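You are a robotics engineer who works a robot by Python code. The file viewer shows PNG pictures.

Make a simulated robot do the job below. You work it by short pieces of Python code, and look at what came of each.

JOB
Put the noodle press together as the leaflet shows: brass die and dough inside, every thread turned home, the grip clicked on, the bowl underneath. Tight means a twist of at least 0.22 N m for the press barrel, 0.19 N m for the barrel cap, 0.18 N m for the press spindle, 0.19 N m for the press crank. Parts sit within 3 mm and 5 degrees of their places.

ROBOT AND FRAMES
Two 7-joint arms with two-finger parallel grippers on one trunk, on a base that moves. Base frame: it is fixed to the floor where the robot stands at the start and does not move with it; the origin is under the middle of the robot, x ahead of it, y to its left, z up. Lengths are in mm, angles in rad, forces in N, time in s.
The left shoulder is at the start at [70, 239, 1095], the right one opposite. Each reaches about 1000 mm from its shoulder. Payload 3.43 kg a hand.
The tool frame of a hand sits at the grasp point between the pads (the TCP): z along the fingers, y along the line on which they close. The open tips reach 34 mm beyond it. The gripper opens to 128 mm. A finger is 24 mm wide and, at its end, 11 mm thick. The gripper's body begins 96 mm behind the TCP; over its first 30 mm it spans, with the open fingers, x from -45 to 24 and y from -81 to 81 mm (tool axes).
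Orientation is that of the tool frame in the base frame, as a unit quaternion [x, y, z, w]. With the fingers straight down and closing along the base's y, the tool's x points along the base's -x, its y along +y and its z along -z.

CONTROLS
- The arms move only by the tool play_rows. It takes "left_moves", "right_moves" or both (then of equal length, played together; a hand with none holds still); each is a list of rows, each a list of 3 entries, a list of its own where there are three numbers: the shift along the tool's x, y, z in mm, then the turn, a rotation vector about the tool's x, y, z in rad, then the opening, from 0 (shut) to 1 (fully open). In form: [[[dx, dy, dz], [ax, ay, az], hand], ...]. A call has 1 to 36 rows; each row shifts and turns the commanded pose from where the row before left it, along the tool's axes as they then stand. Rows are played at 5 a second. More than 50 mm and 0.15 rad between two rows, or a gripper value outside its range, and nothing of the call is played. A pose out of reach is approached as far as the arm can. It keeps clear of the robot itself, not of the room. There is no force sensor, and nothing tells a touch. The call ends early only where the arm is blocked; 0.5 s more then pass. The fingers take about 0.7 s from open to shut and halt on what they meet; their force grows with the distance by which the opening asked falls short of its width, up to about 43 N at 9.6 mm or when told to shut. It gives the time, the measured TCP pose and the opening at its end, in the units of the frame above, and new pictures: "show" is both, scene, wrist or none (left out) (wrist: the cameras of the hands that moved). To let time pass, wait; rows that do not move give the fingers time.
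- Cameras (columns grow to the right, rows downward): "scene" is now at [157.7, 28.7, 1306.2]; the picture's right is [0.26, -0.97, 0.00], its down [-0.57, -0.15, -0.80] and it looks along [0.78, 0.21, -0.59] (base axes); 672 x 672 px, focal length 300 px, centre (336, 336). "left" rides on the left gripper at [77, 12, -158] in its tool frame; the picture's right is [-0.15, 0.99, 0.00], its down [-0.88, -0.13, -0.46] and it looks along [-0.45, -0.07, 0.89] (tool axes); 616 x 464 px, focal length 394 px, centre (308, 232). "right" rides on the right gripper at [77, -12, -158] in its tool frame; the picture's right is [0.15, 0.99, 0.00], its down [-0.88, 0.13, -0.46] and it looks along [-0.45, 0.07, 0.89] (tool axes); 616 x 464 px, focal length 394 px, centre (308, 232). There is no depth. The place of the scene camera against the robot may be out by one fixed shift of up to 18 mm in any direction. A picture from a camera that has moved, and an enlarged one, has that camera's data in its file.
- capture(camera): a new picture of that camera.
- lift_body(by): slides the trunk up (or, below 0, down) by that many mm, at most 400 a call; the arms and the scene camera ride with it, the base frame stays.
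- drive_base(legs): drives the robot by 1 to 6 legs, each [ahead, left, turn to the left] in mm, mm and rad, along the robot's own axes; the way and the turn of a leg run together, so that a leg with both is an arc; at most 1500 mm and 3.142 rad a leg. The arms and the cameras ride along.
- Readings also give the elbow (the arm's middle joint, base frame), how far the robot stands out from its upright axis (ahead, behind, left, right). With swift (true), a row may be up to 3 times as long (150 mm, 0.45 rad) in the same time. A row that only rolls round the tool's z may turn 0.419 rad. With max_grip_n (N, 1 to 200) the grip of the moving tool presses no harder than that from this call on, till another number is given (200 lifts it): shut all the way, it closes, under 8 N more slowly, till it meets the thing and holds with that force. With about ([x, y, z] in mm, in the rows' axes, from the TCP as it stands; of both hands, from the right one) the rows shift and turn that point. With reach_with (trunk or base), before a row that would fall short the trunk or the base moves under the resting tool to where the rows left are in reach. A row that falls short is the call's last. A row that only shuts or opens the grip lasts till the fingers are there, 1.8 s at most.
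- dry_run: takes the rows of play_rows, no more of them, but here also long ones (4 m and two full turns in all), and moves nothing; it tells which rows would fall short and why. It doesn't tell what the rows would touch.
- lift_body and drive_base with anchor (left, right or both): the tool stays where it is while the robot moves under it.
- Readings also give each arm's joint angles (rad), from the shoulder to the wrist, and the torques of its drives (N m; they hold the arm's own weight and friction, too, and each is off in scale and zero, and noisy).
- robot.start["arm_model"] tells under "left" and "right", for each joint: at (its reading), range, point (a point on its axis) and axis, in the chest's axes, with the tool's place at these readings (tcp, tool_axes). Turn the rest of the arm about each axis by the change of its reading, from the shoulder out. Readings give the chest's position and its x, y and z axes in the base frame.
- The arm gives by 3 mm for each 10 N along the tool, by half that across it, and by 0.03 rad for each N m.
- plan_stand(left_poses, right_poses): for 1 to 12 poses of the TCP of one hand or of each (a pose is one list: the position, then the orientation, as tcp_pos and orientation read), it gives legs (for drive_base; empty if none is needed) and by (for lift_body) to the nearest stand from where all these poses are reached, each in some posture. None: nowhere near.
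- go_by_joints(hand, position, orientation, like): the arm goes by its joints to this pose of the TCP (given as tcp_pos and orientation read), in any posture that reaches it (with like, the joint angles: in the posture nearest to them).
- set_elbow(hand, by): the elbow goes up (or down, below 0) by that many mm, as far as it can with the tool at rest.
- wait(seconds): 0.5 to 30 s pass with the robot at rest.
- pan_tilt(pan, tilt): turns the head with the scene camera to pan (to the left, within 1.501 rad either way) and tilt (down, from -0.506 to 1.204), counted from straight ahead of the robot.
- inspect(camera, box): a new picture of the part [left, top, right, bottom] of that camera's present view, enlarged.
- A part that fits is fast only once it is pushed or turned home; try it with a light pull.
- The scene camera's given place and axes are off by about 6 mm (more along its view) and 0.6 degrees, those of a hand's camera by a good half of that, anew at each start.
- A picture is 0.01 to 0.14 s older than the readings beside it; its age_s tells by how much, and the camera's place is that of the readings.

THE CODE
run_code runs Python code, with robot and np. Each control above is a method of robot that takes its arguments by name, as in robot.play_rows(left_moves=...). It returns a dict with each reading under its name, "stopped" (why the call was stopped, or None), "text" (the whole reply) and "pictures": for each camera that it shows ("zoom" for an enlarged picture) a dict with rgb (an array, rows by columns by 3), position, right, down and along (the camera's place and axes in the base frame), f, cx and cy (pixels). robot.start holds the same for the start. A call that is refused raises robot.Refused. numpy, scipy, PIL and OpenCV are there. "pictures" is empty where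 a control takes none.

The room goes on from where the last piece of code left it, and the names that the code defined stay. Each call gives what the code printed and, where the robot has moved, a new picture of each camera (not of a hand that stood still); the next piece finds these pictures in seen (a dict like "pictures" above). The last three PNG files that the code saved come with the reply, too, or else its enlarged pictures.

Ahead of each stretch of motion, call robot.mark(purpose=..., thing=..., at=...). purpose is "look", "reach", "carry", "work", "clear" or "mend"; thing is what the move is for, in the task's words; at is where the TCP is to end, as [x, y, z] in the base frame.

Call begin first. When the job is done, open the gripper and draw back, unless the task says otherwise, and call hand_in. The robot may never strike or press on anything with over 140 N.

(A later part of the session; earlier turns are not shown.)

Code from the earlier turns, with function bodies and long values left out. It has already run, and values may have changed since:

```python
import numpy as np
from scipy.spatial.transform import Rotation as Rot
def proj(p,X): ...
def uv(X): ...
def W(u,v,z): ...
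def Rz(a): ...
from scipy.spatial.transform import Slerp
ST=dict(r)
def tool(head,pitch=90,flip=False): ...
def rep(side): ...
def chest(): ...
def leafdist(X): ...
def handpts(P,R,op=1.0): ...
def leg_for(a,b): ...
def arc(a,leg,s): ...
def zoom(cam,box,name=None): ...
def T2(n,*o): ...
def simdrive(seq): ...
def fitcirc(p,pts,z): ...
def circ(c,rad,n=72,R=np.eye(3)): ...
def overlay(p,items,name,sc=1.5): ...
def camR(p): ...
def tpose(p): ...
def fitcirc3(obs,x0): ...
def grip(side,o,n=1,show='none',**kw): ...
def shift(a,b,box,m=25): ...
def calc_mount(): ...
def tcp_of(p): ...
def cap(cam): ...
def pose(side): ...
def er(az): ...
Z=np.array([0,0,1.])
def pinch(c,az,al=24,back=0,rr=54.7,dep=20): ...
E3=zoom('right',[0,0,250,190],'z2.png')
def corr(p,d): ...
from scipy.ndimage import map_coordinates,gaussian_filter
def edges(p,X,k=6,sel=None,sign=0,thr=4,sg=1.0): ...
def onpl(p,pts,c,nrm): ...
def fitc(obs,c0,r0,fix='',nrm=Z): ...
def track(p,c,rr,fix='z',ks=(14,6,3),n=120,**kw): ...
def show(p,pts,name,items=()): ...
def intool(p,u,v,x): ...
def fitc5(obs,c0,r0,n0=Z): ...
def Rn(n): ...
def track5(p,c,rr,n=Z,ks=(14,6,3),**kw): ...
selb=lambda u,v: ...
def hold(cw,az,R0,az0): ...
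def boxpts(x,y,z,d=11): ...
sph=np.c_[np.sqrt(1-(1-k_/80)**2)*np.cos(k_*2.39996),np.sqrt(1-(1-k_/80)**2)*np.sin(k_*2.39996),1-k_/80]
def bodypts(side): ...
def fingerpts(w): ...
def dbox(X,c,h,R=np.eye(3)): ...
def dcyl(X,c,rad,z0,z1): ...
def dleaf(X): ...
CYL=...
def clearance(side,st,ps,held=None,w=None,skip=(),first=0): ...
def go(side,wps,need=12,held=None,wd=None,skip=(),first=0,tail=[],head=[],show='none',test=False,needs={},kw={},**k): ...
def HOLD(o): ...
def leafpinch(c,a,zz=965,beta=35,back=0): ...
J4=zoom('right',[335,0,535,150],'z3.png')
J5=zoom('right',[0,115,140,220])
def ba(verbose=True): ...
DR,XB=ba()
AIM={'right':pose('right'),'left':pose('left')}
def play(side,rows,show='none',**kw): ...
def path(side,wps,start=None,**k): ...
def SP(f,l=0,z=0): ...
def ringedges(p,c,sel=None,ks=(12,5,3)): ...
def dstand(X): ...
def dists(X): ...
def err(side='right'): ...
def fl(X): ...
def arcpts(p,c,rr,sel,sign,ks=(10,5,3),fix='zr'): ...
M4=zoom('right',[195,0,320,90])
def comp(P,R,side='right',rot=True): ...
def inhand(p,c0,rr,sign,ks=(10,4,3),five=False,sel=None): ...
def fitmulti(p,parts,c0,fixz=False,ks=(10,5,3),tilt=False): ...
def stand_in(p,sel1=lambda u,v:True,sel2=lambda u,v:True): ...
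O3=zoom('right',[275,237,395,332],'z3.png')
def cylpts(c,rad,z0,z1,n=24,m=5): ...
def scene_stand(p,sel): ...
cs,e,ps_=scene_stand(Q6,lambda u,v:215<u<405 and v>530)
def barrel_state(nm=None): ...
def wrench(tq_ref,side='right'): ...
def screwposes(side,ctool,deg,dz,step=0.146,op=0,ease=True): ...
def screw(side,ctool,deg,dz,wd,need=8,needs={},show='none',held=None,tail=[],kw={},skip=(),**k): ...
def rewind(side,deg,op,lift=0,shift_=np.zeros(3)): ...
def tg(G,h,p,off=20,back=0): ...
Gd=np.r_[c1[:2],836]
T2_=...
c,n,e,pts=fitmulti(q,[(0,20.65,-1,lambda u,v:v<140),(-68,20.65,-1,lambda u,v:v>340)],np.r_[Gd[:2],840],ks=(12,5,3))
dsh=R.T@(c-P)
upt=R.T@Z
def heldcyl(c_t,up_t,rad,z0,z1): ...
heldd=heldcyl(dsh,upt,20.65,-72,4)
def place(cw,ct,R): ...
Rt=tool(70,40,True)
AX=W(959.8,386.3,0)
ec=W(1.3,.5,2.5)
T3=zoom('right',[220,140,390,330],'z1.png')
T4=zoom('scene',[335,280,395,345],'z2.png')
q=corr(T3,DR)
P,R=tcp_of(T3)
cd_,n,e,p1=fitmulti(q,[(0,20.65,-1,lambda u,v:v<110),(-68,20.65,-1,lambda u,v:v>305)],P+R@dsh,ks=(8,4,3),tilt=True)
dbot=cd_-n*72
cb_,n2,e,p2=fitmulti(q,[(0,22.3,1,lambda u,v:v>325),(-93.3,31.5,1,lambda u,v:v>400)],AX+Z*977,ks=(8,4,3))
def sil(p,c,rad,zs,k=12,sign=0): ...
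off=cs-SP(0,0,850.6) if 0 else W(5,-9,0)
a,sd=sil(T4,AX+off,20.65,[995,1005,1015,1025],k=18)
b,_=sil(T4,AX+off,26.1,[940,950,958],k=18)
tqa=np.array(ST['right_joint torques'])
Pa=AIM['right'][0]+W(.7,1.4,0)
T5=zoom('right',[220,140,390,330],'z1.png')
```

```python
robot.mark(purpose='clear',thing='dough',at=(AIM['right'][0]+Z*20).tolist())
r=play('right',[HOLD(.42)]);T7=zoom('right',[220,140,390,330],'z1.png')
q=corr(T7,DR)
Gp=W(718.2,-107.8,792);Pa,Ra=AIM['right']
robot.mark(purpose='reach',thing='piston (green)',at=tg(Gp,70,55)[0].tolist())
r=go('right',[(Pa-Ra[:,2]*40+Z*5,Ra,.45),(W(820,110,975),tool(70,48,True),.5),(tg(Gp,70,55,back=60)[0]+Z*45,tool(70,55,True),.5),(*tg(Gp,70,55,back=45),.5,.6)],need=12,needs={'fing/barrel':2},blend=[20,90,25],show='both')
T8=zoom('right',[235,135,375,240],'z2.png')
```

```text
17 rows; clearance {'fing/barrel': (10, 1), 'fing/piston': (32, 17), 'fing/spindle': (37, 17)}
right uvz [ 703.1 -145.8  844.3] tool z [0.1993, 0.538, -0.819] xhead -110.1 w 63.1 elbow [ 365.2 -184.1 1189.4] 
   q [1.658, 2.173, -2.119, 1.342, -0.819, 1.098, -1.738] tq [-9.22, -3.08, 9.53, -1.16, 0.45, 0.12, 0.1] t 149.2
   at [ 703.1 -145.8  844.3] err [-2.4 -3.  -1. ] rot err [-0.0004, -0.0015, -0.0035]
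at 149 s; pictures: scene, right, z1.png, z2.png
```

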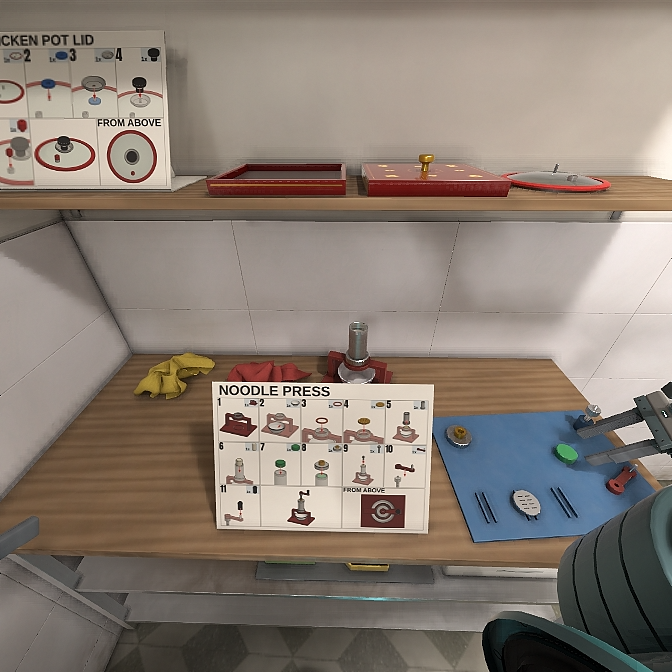

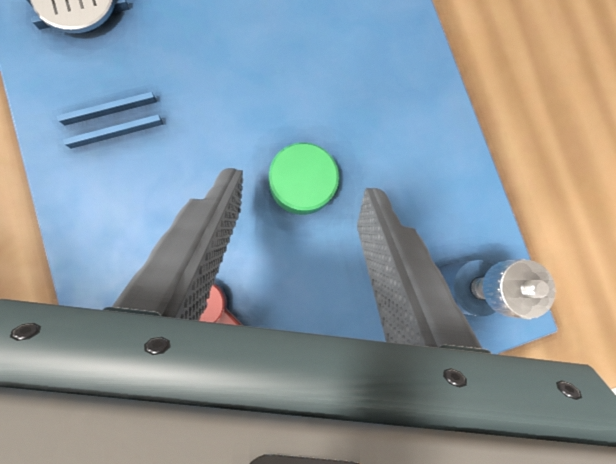

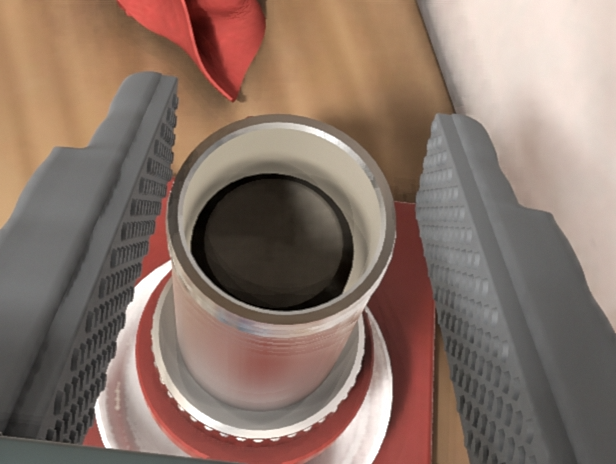

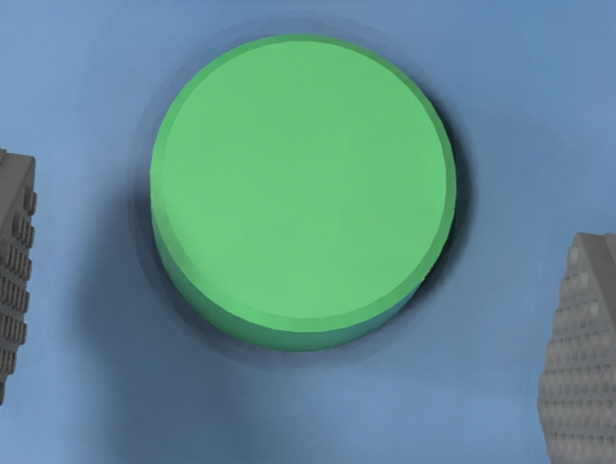

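```python
q=corr(T7,DR)
c,n,e,pts=fitmulti(q,[(0,26.1,0,lambda u,v:v<260),(0,22.3,0,lambda u,v:v>250)],W(962,386.5,975),ks=(8,4,3));print('barrel top',uv(c),e);cbt=c
for z in (950,953,956): c,rr,e=fitcirc(q,[(207,240),(272,178),(340,243),(275,306),(228,195),(320,200)],z);print('dough top face',uv(c),round(rr,1))
q=corr(T8,DR);green=[.3,-.5,1]
for z in (784,786): c,rr,e,pts=track(q,W(718.2,-107.8,z),21.2,sign=green,ks=(25,8,3),sel=lambda u,v:v<200);print('piston shoulder',uv(c),round(rr,2),round(e,2))
c2,rr,e=fitcirc(q,[(300,351),(240,341),(200,315),(355,337),(395,313)],769);print('foot',uv(c2),rr)
c,rr,e,pts=track(q,W(718.2,-107.8,785),21.2,sign=green,ks=(25,8,3),sel=lambda u,v:v<200);cp=c;rp=rr
Gp=np.r_[cp[:2],792.5];CYL['piston']=(*uv(cp)[:2],21.3,768,787)
Pt,Rt=comp(*tg(Gp,70,55,off=17),rot=False)
r=go('right',[(Pt-Rt[:,2]*16,Rt,.46),(Pt,Rt,.42,.5)],need=12,needs={'fing/piston':2,'fing/mat':2,'fing/table':5},v=18,blend=0,tail=[HOLD(0)],show='wrist',kw=dict(max_grip_n=25))
T9=zoom('right',[220,140,390,300],'z2.png')
```

```text
barrel top [960.5 385.9 977.2] 0.08696004849001682
dough top face [961.4 390.6 950. ] 17.1
dough top face [960.9 389.5 953. ] 16.8
dough top face [960.4 388.4 956. ] 16.6
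piston shoulder [ 718.9 -107.   784. ] 22.3 0.06
piston shoulder [ 718.6 -107.5  786. ] 22.09 0.05
foot [ 718.4 -106.5  769. ] 21.998793563646288
6 rows; clearance {'fing/piston': (4, 6), 'fing/mat': (5, 6), 'fing/table': (10, 6), 'body/spindle': (17, 6), 'fing/spindle': (38, 1)}
right uvz [ 716.5 -114.1  805.4] tool z [0.1929, 0.5333, -0.8237] xhead -110.2 w 41.3 elbow [ 383.9 -173.8 1175.5] 
   q [1.719, 2.128, -2.241, 1.372, -0.824, 0.991, -1.714] tq [-8.72, -4.81, 9.29, -0.63, 0.5, 0.19, 0.05] t 151.6
   at [ 716.5 -114.1  805.4] err [-1.2 -0.6 -2. ] rot err [-0.0065, 0.0052, -0.0018]
at 152 s; pictures: scene, right, z2.png
```

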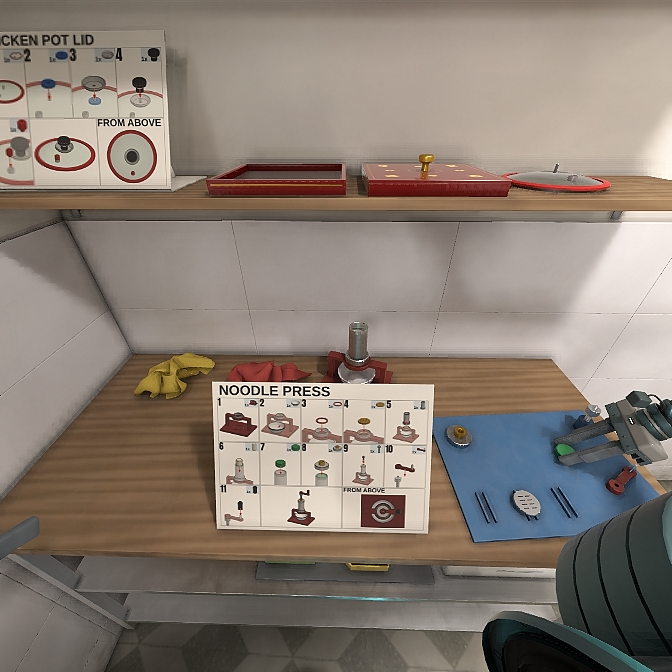

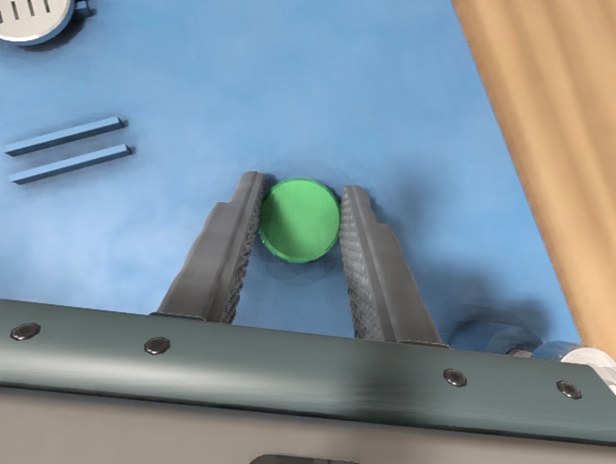

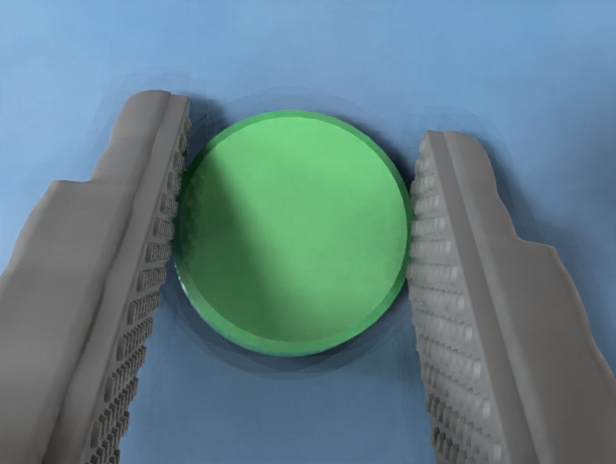

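```python
gg=[.5,-1,.5];obs=[]
for p,sel in ((T8,lambda u,v:v<200),(T9,lambda u,v:v<175 or v>270),(M4,lambda u,v:v>120),(J5,lambda u,v:u<140 or (v>330 and u<310)),(E3,lambda u,v:v>340)):
    q=corr(p,DR);c,rr,e,pts=track(q,np.r_[cp[:2],785],21.3,sign=gg,ks=(20,8,3),sel=sel);print(len(pts),uv(c),round(rr,2),round(e,3));obs.append((q,pts))
print([ (uv(a),b,e) for a,b,e in [fitc(obs,np.r_[cp[:2],785],21.3)]])
show(obs[0][0],obs[0][1],'z1.png');show(obs[1][0],obs[1][1],'z2.png')
```

```text
64 [ 718.6 -106.9  785. ] 21.95 0.017
82 [ 718.7 -107.4  785. ] 22.03 0.105
55 [ 717.3 -107.6  785. ] 21.86 0.015
56 [ 717.  -106.3  785. ] 21.74 0.013
67 [ 717.3 -106.3  785. ] 21.87 0.022
[(array([ 718.5, -107.1,  784.5]), np.float64(22.071359768898567), 0.405785711499723)]
at 152 s; pictures: z1.png, z2.png
```

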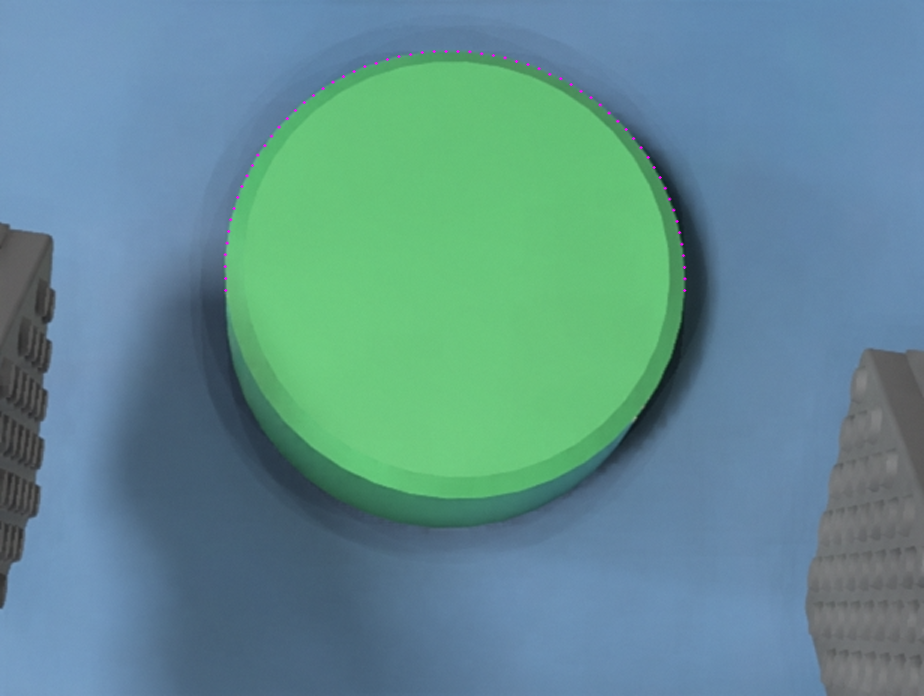

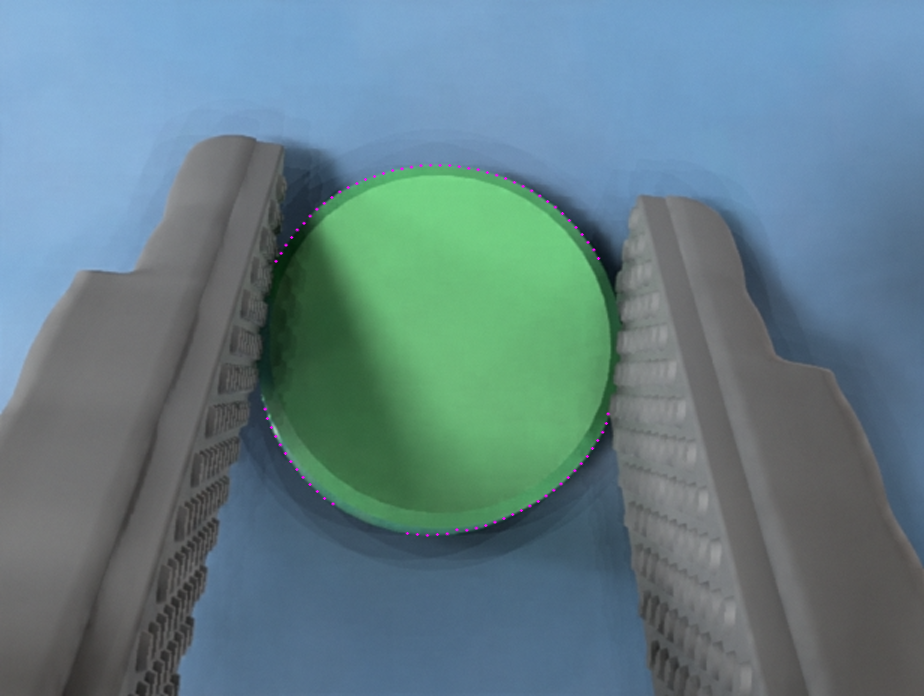

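```python
q=corr(T9,DR);P,R=tcp_of(T9)
c,n,e,pts=fitmulti(q,[(0,21.88,gg,lambda u,v:v<175),(1.6,20.3,[-.3,-1,-.3],None)],np.r_[cp[:2],785],fixz=True,ks=(5,3));psh=R.T@(c-P);upt=R.T@Z;print(uv(c),psh,e)
heldp=heldcyl(psh,upt,21.9,-17,1.5);CYL.pop('piston');Rt=tool(70,55,True);AX=W(960.3,386.2,0);ec=W(0,.8,2.8)
robot.mark(purpose='carry',thing='piston (green)',at=place(AX+Z*991,psh,Rt)[0].tolist())
r=go('right',[(*place(c+W(0,12,85),psh,Rt),0),(*place(W(860,200,1005),psh,Rt),0),(*place(AX+ec+Z*1016,psh,Rt),0),(*place(AX+ec+Z*1001,psh,Rt),0,.4)],held=heldp,wd=42,first=2,need=8,blend=[45,110,12],v=40,show='both')
T10=zoom('right',[220,140,390,300],'z1.png');T11=zoom('scene',[335,295,390,350],'z2.png')
```

```text
[ 718.8 -107.3  785. ] [-5.7 -0.1 20.8] 0.0662268172391336
19 rows; clearance {'held/barrel': (10, 19), 'fing/barrel': (12, 19), 'body/shelf': (23, 17), 'held/mat': (30, 2), 'fing/mat': (33, 2), 'held/table': (35, 2), 'body/spindle': (37, 2), 'fing/table': (38, 2)}
right uvz [ 958.9  380.4 1020. ] tool z [0.1973, 0.5353, -0.8213] xhead -110.1 w 41.3 elbow [ 676.4    4.2 1202.3] 
   q [1.347, 1.297, -1.311, 1.588, -1.435, 1.035, -0.349] tq [16.21, 5.13, 10.95, 0.77, 0.14, -0.71, -0.02] t 155.9
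   at [ 958.9  380.4 1020. ] err [ 1.   0.3 -4.2] rot err [-0.0039, 0.0003, -0.0025]
at 156 s; pictures: scene, right, z1.png, z2.png
```

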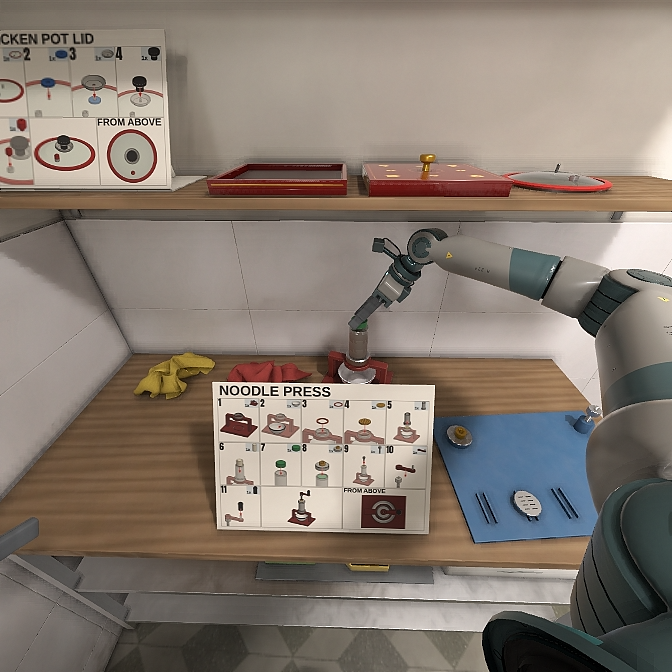

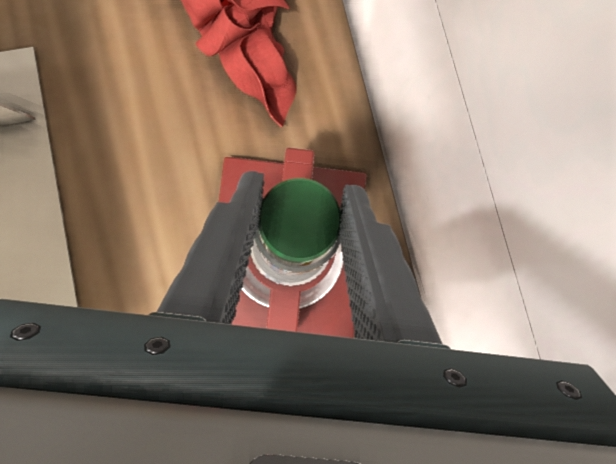

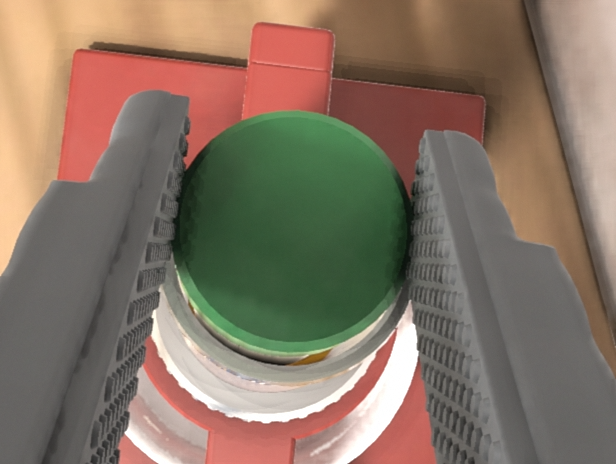

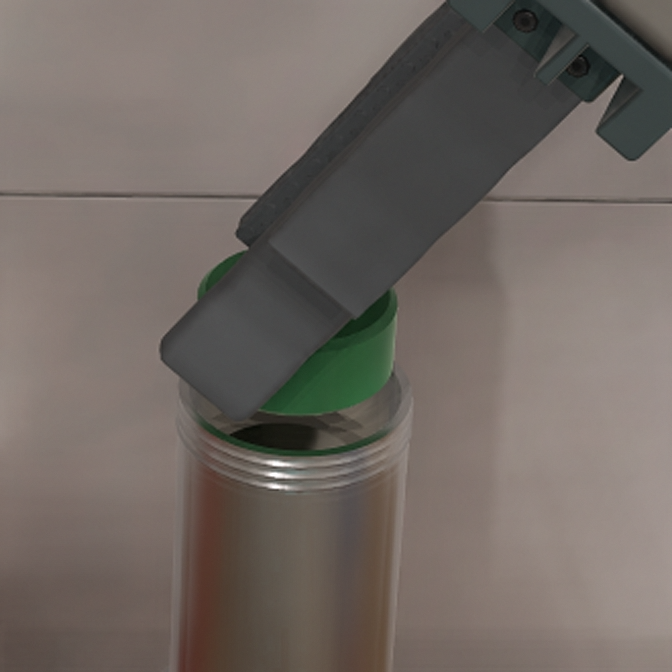

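```python
q=corr(T10,DR);P,R=tcp_of(T10)
cp_,n,e,p1=fitmulti(q,[(0,21.88,gg,lambda u,v:v<175)],P+R@psh,fixz=True,ks=(5,3));print('piston',uv(cp_),e,R.T@(cp_-P))
cb_,n2,e,p2=fitmulti(q,[(0,22.3,1,lambda u,v:v>335 and u<300),(0,26.1,0,lambda u,v:v>300 and (u<215 or u>330))],AX+Z*977,fixz=True,ks=(7,4,3));print('barrel top',uv(cb_),e)
cn_,n2,e,p3=fitmulti(q,[(0,33.6,-1,lambda u,v:v>345 and 150<u<400)],AX+Z*880,fixz=True,ks=(9,4,3));print('nut',uv(cn_),e)
show(q,np.vstack([p1,p2,p3]),'z1.png',[circ(cb_,26.1,60),circ(cb_,22.3,60)])
a,sd=sil(T11,AX+W(5,-9,0),21.9,[999,1000,1001],k=18);b,_=sil(T11,AX+W(5,-9,0),26.1,[968,971,974],k=16);print(a.T,b.T,'hand cam says',(cp_-cb_)@sd)
```

```text
piston [961.4 387.2 999.6] 0.011657119725203557 [-5.7 -0.  20.9]
barrel top [961.4 386.5 977. ] 0.06154344103209297
nut [962.2 386.1 880. ] 0.15122602429424603
[[ 0.3  0.3  0.3]
 [22.3 22.2 22. ]] [[ 0.9 -0.3  1. ]
 [24.9 24.8 24. ]] hand cam says -0.6989788547137036
at 156 s; pictures: z1.png
```

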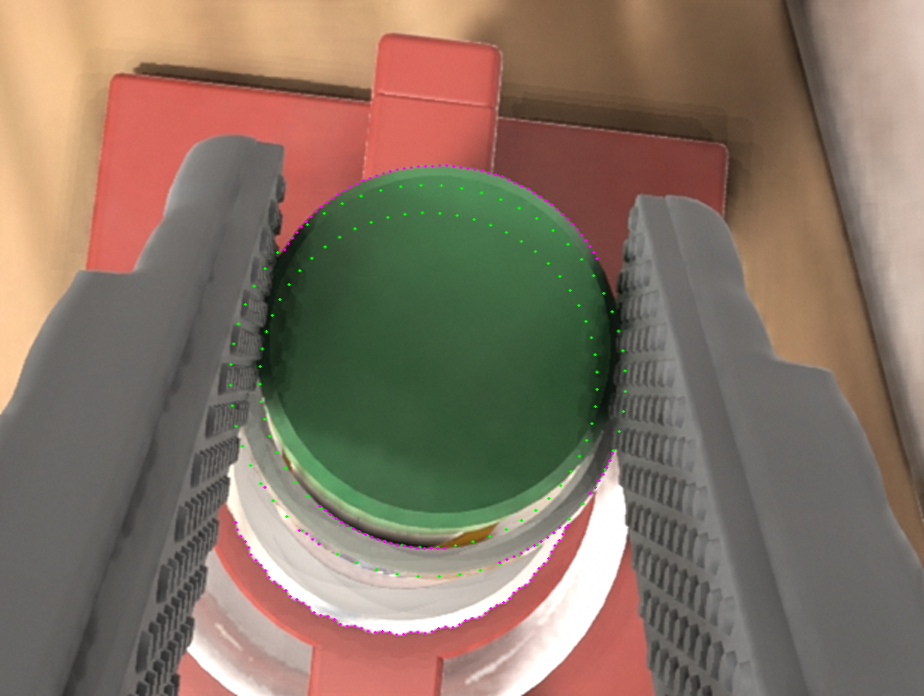

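```python
tqa=np.array(ST['right_joint torques'])
r=go('right',[(AIM['right'][0]+W(0,-.5,-8.3),None,0)],wd=42,need=0,n=4,show='none');wrench(tqa)
T12=zoom('right',[220,140,390,300],'z1.png');T13=zoom('scene',[335,295,390,350],'z2.png');print(shift(T10,T12,(230,100,380,150)))
q=corr(T12,DR);P,R=tcp_of(T12)
cb_,n2,e,p2=fitmulti(q,[(0,22.3,1,lambda u,v:v>335 and u<300),(0,26.1,0,lambda u,v:v>300 and (u<215 or u>330))],np.r_[(P+R@psh)[:2],977],fixz=True,ks=(5,4,3));print('barrel top',uv(cb_),e,'piston',uv(P+R@psh))
```

```text
4 rows; clearance {'fing/barrel': (4, 4), 'body/shelf': (38, 1)}
right uvz [ 958.3  379.9 1011.4] tool z [0.1965, 0.535, -0.8217] xhead -110.1 w 41.3 elbow [ 677.3    3.7 1201.1] 
   q [1.332, 1.297, -1.314, 1.585, -1.435, 1.021, -0.356] tq [15.7, 4.47, 10.29, -0.66, 0.02, -0.72, 0.16] t 157.1
   at [ 958.3  379.9 1011.4] err [ 0.4  0.3 -4.4] rot err [-0.0043, 0.0011, -0.0022]
   hand exerts F [ 3.   0.5 -1.9] M [0.02, 0.39, 0.03]
(-1.62, -0.92, 0.96)
barrel top [960.6 387.1 977. ] 0.07995225307043086 piston [960.7 386.7 991.1]
at 157 s; pictures: scene, right, z1.png, z2.png
```

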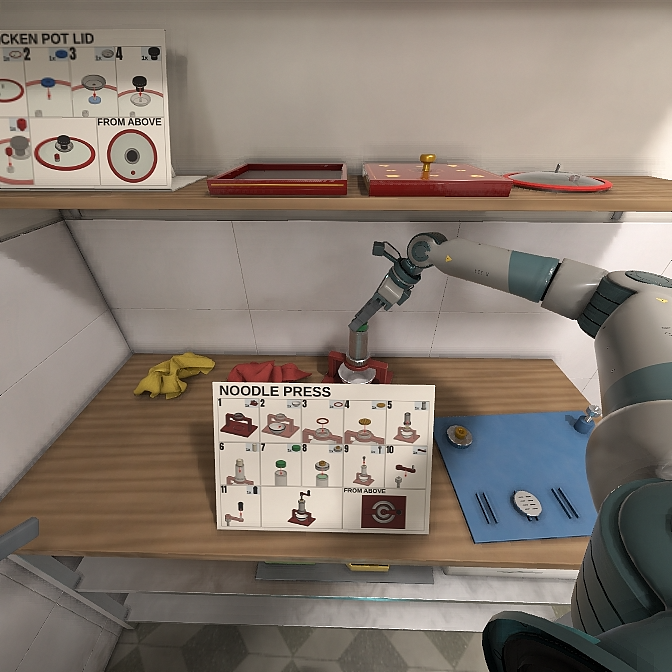

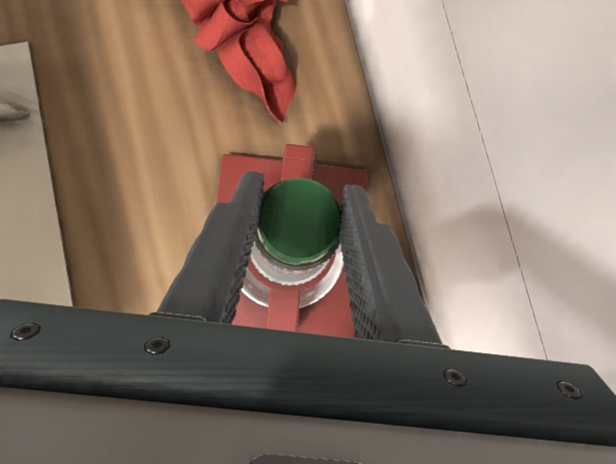

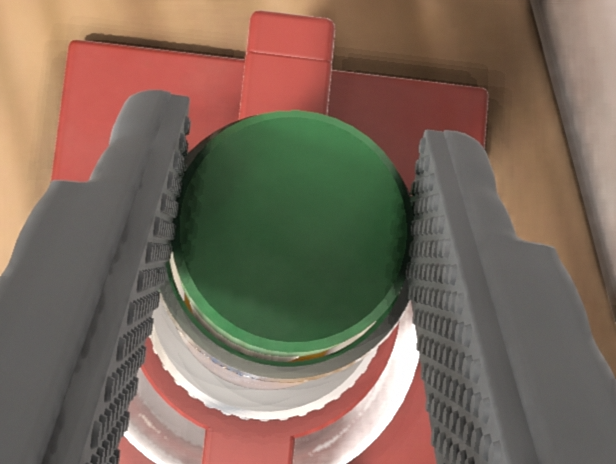

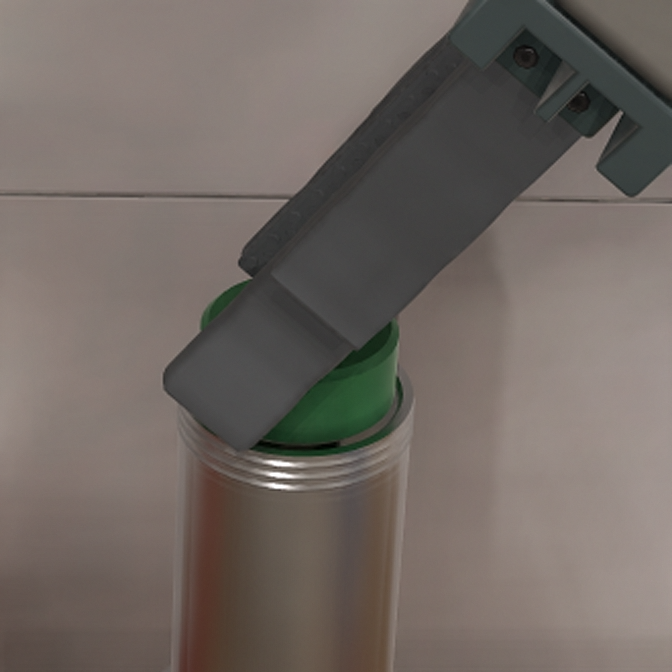

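```python
Ra=AIM['right'][1]
r=play('right',[[list(Ra.T@W(0,.45,-2.2)),[0,0,0],0],HOLD(0),HOLD(0),HOLD(.42)],'none');rep('right');wrench(tqa)
T14=zoom('right',[220,140,390,300],'z1.png');T15=zoom('scene',[335,295,390,350],'z2.png')
```

```text
right uvz [ 959.8  380.2 1008.8] tool z [0.1967, 0.5381, -0.8196] xhead -110.1 w 54.0 elbow [ 675.8    3.7 1199.9] 
   q [1.326, 1.297, -1.314, 1.581, -1.433, 1.014, -0.361] tq [16.31, 6.09, 10.96, 0.48, 0.0, -0.58, 0.11] t 158.3
   hand exerts F [-0.2 -1.1  0.4] M [-0.04, -0.0, -0.16]
at 158 s; pictures: scene, right, z1.png, z2.png
```

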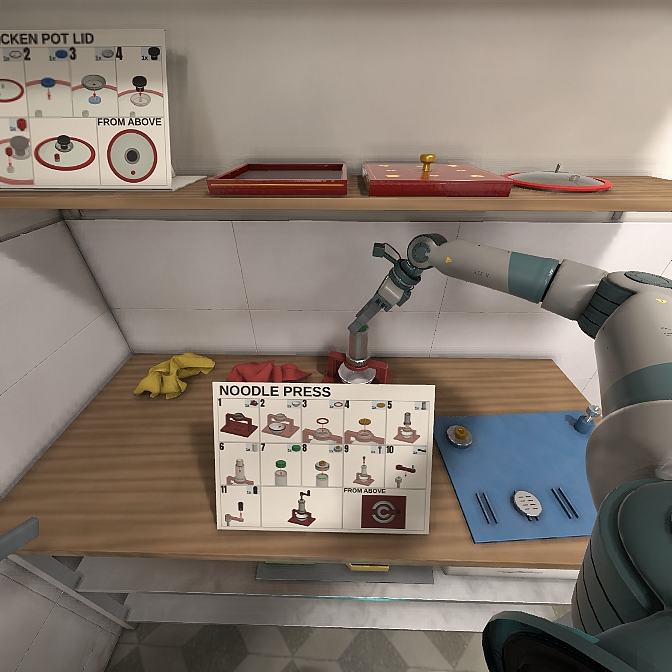

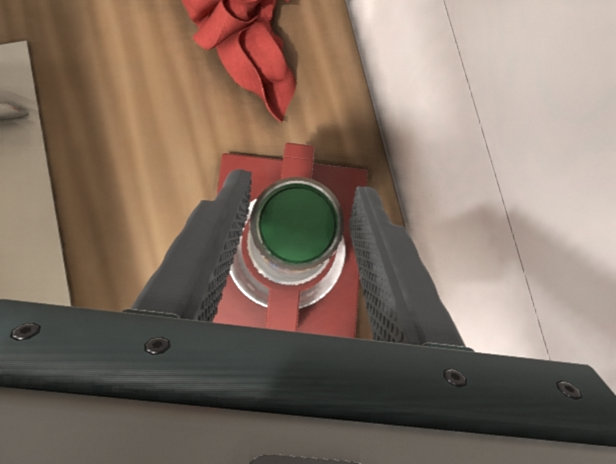

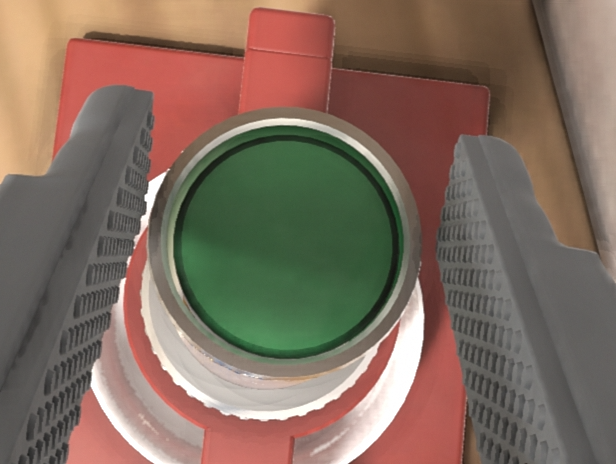

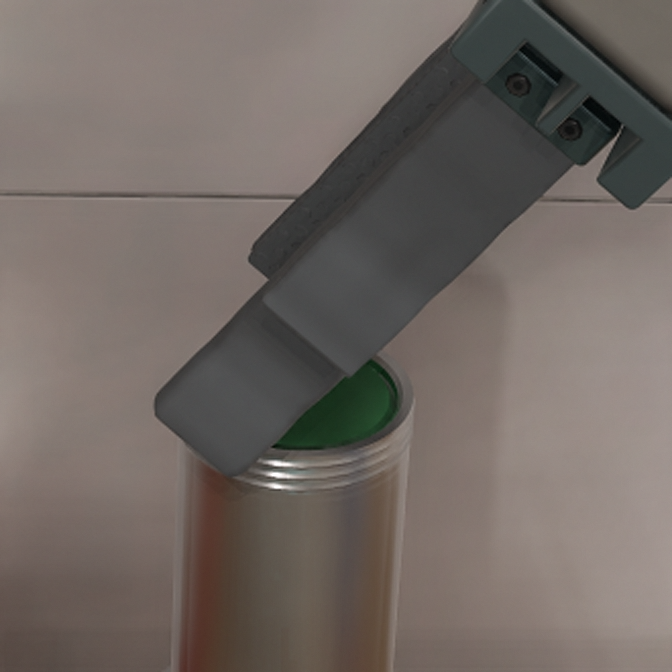

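```python
q=corr(T14,DR)
c,n,e,pts=fitmulti(q,[(0,26.1,0,lambda u,v:v<300)],AX+Z*977,ks=(12,4,3));print('barrel top',uv(c),e)
c2,n,e,pts=fitmulti(q,[(0,20.3,-1,None)],c-Z*3,ks=(8,4,3),tilt=True);print('piston top',uv(c2),np.round(n,3).tolist(),e)
q=corr(O3,DR);cc_,rr,e,pts=track(q,W(757,127,799),12.5,sign=[-1,-.5,1],sel=lambda u,v:v>330,ks=(40,12,4));print('cap nut top',uv(cc_),rr,e)
q=corr(J4,DR);c,rr,e,pts=track(q,cc_,12.5,sign=[-1,-.5,1],ks=(25,10,4));print('cap nut top',uv(c),rr,e)
P,R=pose('right');wc=P-R[:,2]*236;pw=zoom('scene',[395,215,465,285]);overlay(pw,[circ(wc+W(5,-9,0),rr_,72,np.array([pw['right'],pw['down'],pw['along']]).T) for rr_ in (40,50)],'z1.png')
Pa,Ra=AIM['right'];Gc=np.r_[c[:2],803]
robot.mark(purpose='clear',thing='piston (green)',at=(Pa-Ra[:,2]*25).tolist())
robot.mark(purpose='reach',thing='barrel cap',at=Gc.tolist())
r=go('right',[(Pa-Ra[:,2]*22+W(-8,-20,0),Ra,.5),(W(850,190,985),tool(110,75,True),.6),(Gc+Z*105,tool(-20),.64),(Gc+Z*62,tool(-20),.64,.6)],need=12,needs={'fing/barrel':0},blend=[12,70,30],show='both')
V1=zoom('right',[230,110,380,240],'z2.png')
```

```text
barrel top [960.2 384.3 979.1] 0.1336942441858593
piston top [959.5 381.9 993. ] [0.285, -0.282, 0.916] 0.0864416193902251
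cap nut top [757.3 125.4 799. ] 17.11090441429456 0.1500764061410944
cap nut top [759.3 131.7 799. ] 11.437830965141382 0.09234236129770146
17 rows; clearance {'fing/barrel': (5, 1), 'body/shelf': (30, 2), 'fing/capnut': (38, 17)}
right uvz [759.5 132.5 861.7] tool z [-0.0073, -0.0065, -1.0] xhead -20.2 w 82.1 elbow [ 563.6 -109.4 1231.4] 
   q [1.148, 1.684, -1.566, 2.021, -1.714, 1.185, -1.785] tq [4.88, 9.53, 8.93, -0.23, -0.17, -0.04, 0.08] t 162.1
   at [759.5 132.5 861.7] err [ 0.2  0.8 -3.3] rot err [-0.0065, 0.0073, -0.0033]
at 162 s; pictures: scene, right, z1.png, z2.png
```

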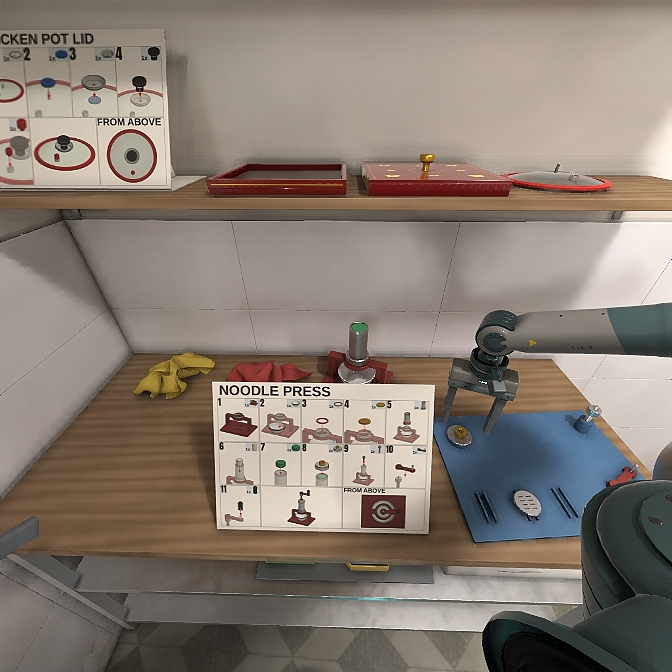

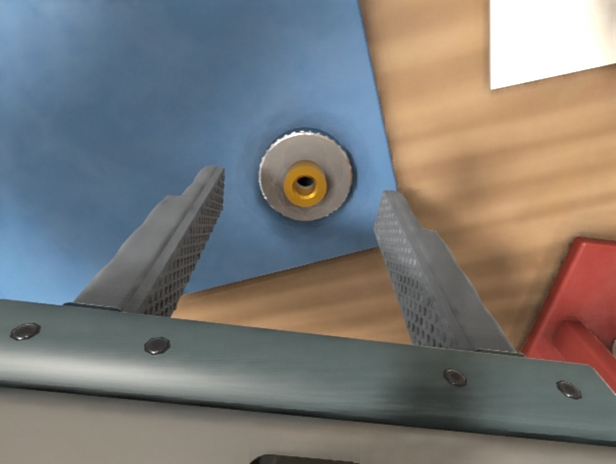

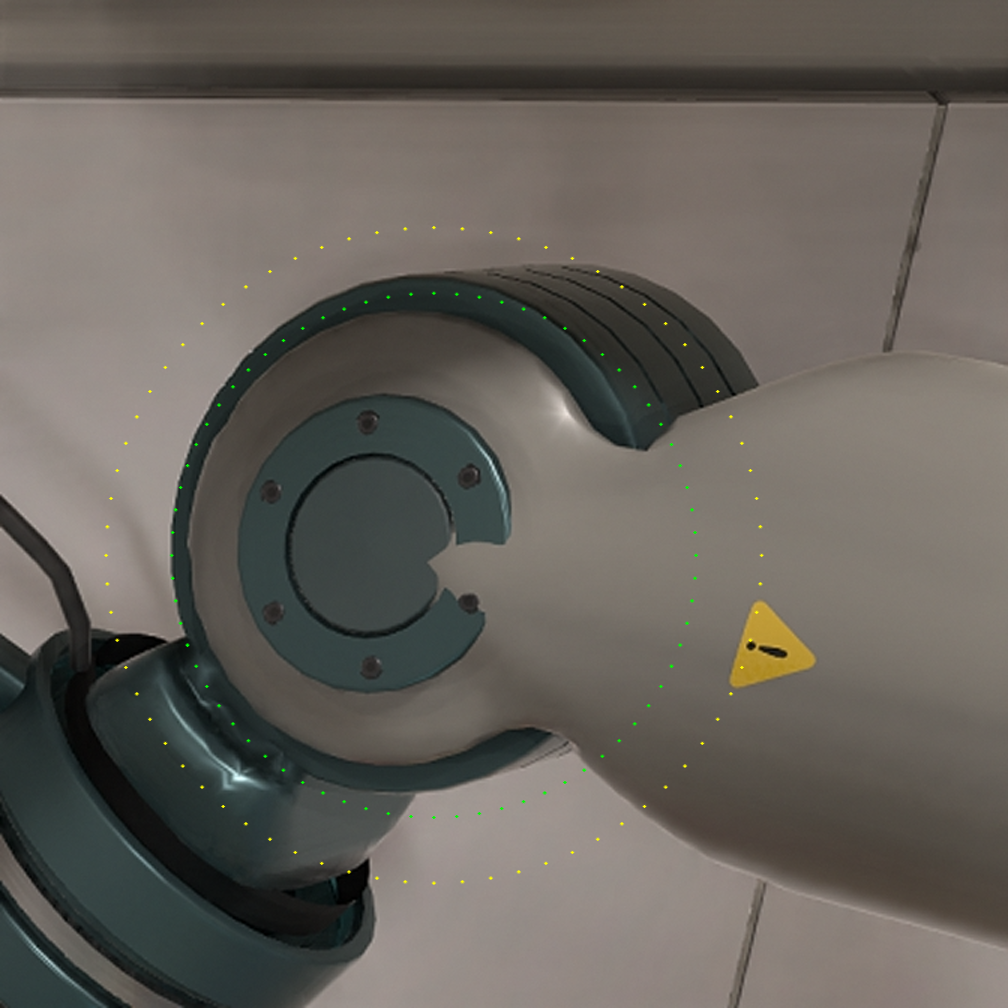

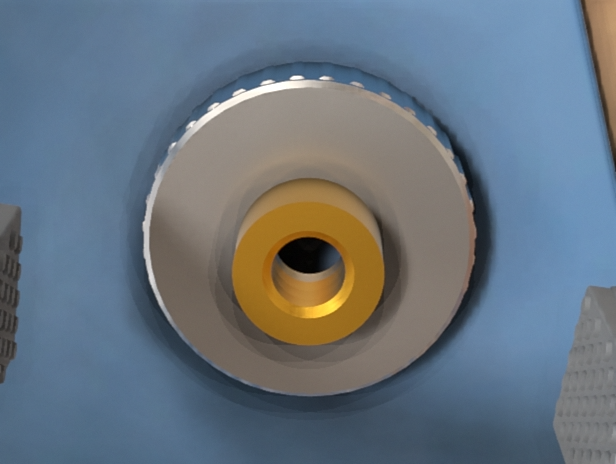

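```python
def bodypts(side):
    cy=(-30,8) if side=='right' else (-8,30)
    al=np.array([-.45,.07 if side=='right' else -.07,.89]);rt=np.cross(al,[1,0,0]);rt/=np.linalg.norm(rt);dn=np.cross(al,rt)
    cam=np.array([80,-10 if side=='right' else 10,-163])+boxpts((-18,18),(-18,18),(-36,4),9)@np.array([rt,dn,al])
    return np.vstack([boxpts((-45,26),(-82,82),(-126,-96)),boxpts((-36,36),(-84,84),(-166,-126)),cam,boxpts((30,85),(-25,10) if side=='right' else (-10,25),(-200,-170)),boxpts((-42,42),(-42,42),(-205,-166),14),sph*46+[0,0,-236]])
BODY={s:bodypts(s) for s in('left','right')}
q=corr(V1,DR);P,R=tcp_of(V1)
for z in (797,800,803): c,rr,e=fitcirc(q,[(232,275),(385,272),(308,202),(308,346),(254,222),(363,222),(254,326),(362,325)],z);print('nut top',uv(c),round(rr,2),round(e,2))
for z in (782,785,788): c,rr,e=fitcirc(q,[(150,245),(468,245),(308,88),(308,392),(190,140),(425,140),(192,348),(422,350)],z);print('disc top',uv(c),round(rr,2),round(e,2))
V2=zoom('scene',[340,310,378,348],'z1.png')
```

```text
nut top [763.6 132.8 797. ] 13.22 0.1
nut top [762.5 133.  800. ] 13.04 0.1
nut top [761.4 133.3 803. ] 12.87 0.1
disc top [764.  132.5 782. ] 28.99 0.24
disc top [763.  132.8 785. ] 28.63 0.24
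disc top [762. 133. 788.] 28.27 0.24
at 162 s; pictures: z1.png
```

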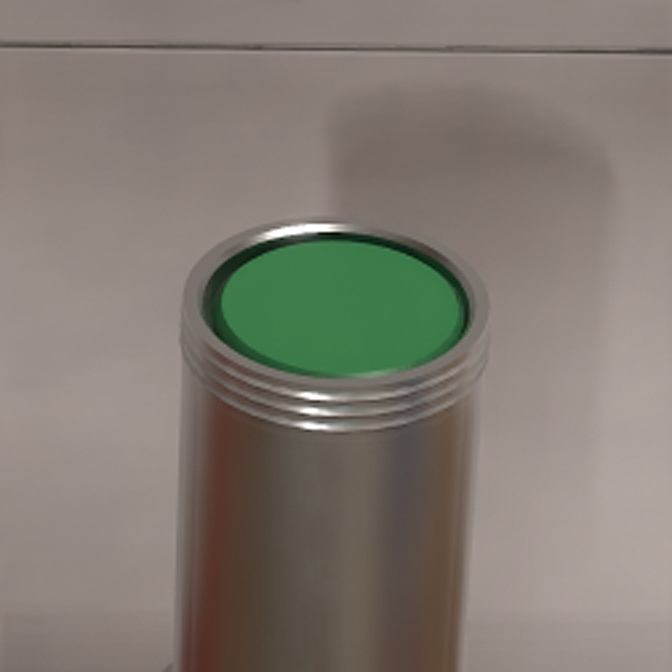

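```python
obsn=[(corr(V1,DR),np.array([(232,275),(385,272),(308,202),(308,346),(254,222),(363,222),(254,326),(362,325)])),(corr(J4,DR),np.array([(160,186),(299,176),(236,107),(226,257)])),(corr(O3,DR),np.array([(216,335),(412,330),(314,255),(314,413)]))]
c,rr,e=fitc(obsn,W(762,133,800),13);print(uv(c),rr,e)
cV,_,e=fitc(obsn[:1],c,13.0,'r');print(uv(cV),e)
Gc=np.r_[cV[:2],802.6];CYL['cap']=(*uv(cV)[:2],30.7,768,786);CYL['capnut']=(*uv(cV)[:2],13,786,800)
Pt,Rt=comp(Gc,tool(-20));Rt=Slerp([0,1],Rot.from_matrix([tool(-20),Rt]))(.6).as_matrix()
r=go('right',[(Pt+Z*18,Rt,.6),(Pt,Rt,.56,.5)],need=12,needs={'fing/cap':2,'fing/mat':-1,'fing/table':3},v=22,blend=0,tail=[HOLD(0)],show='wrist',kw=dict(max_grip_n=25))
V3=zoom('right',[215,120,395,275],'z1.png')
```

```text
[760.7 133.5 804.6] 12.79913232503718 0.08031846719057079
[762.2 133.1 800.7] 0.05570428523085358
6 rows; clearance {'fing/mat': (4, 6), 'fing/cap': (5, 6), 'fing/table': (9, 6), 'fing/capnut': (22, 6)}
right uvz [760.7 131.7 802.5] tool z [-0.0002, 0.0064, -1.0] xhead -20.1 w 58.8 elbow [ 582.4  -96.4 1219.3] 
   q [1.063, 1.627, -1.635, 1.955, -1.778, 1.028, -1.766] tq [5.2, 12.08, 8.27, 1.56, -0.13, 0.01, 0.02] t 164.3
   at [760.7 131.7 802.5] err [-1.4 -0.6 -3.4] rot err [0.0025, 0.0046, -0.0045]
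at 164 s; pictures: scene, right, z1.png
```

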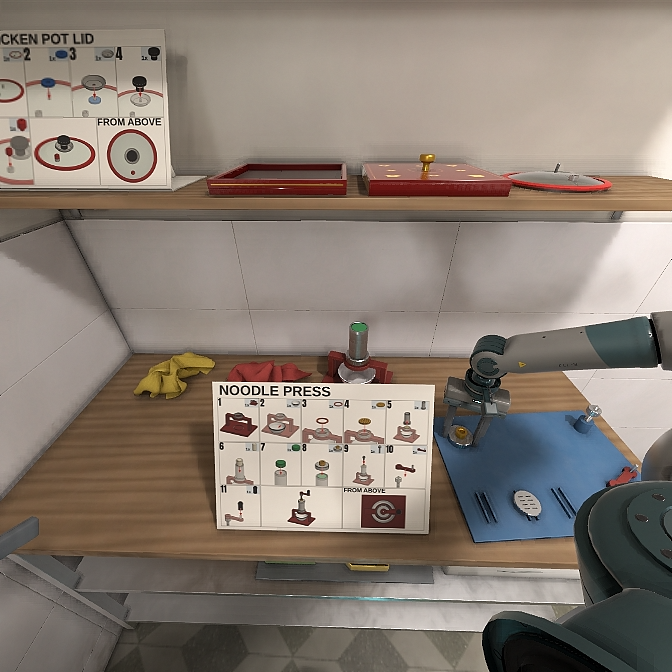

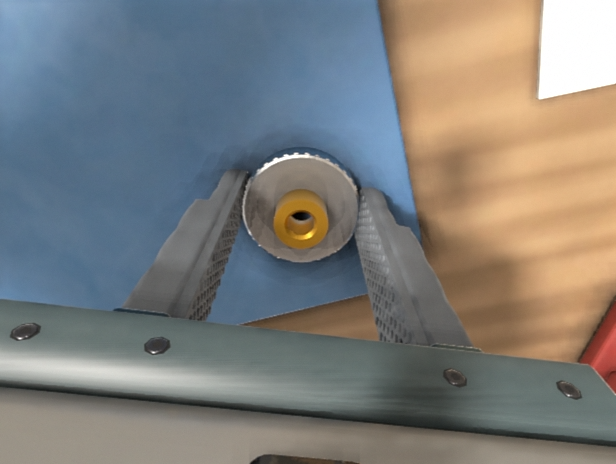

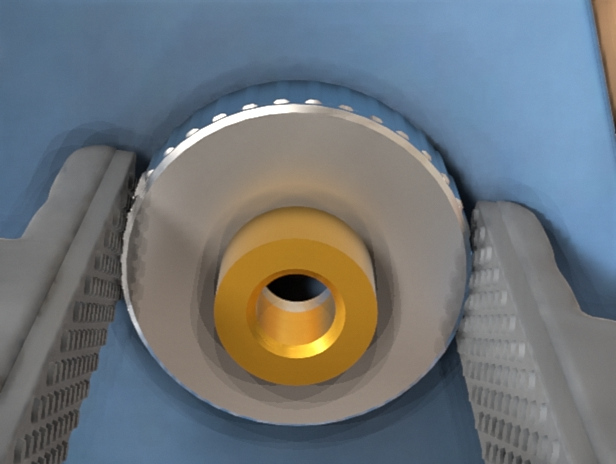

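```python
q=corr(V3,DR);P,R=tcp_of(V3)
for z in (800,802,804):
    c,rr,e=fitcirc(q,[(215,312),(378,308),(297,238),(297,385),(240,260),(354,258),(238,362),(355,362)],z);c,rr,e,pts=track(q,c,rr,sign=[-1,-.3,1],sel=lambda u,v:v>300,ks=(4,3));print('nut top',R.T@(c-P),round(rr,2),round(e,2))
c,rr,e=fitcirc(q,[(300,80),(250,86),(200,108),(170,135),(350,87),(400,110),(435,148)],768);print('foot',R.T@(c-P),rr,e)
for z in (785,787):
    c,rr,e,pts=track(q,np.r_[P[:2],z],28.5,sign=1,sel=lambda u,v:v<190,ks=(9,4,3));print('disc',R.T@(c-P),round(rr,2),round(e,2))
cin=np.array([.3,0,34.5]);heldc=np.vstack([cylpts(cin,30.5,16,34.5,m=3),cylpts(cin,13,1,16,m=2)]);CYL.pop('cap');CYL.pop('capnut')
Rt=tool(26);ec=W(1,.5,2.8);AX=W(960.5,386.3,0)
robot.mark(purpose='carry',thing='barrel cap',at=(AX+Z*1006).tolist())
Pa=AIM['right'][0]
r=go('right',[(Pa+W(5,0,100),tool(-18),0),(W(850,215,1005),tool(0),0),(W(915,315,1020),tool(18),0),(*place(AX+ec+Z*983,cin,Rt),0,.6)],held=heldc,wd=60,first=2,need=6,blend=[50,60,30],v=38,show='both')
V4=zoom('right',[215,75,395,275],'z1.png');V5=zoom('scene',[332,295,392,355],'z2.png')
```

```text
nut top [ 0.  -0.2  2.5] 12.82 0.01
nut top [ 1.  -0.3  0.5] 12.67 0.01
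nut top [ 1.9 -0.4 -1.5] 12.51 0.0
foot [-1.2  0.1 34.5] 30.04922828062224 0.13506370010709626
disc [-0.6 -0.1 17.5] 28.56 0.01
disc [ 0.3 -0.3 15.5] 28.24 0.01
15 rows; clearance {'body/shelf': (7, 15), 'held/barrel': (9, 12), 'fing/barrel': (9, 13), 'held/mat': (31, 2), 'fing/mat': (31, 2), 'held/table': (36, 2), 'fing/table': (36, 2)}
right uvz [ 961.5  384.6 1014.6] tool z [-0.0043, -0.0068, -1.0] xhead 26.0 w 58.6 elbow [ 735.1  133.1 1210.5] 
   q [1.489, 0.97, -1.342, 1.286, -1.663, 1.714, -2.651] tq [23.48, 2.29, 10.73, 1.21, -0.07, -0.01, 0.1] t 167.8
   at [ 961.5  384.6 1014.6] err [-0.3 -2.4 -5.7] rot err [-0.0068, 0.0043, 0.0003]
at 168 s; pictures: scene, right, z1.png, z2.png
```

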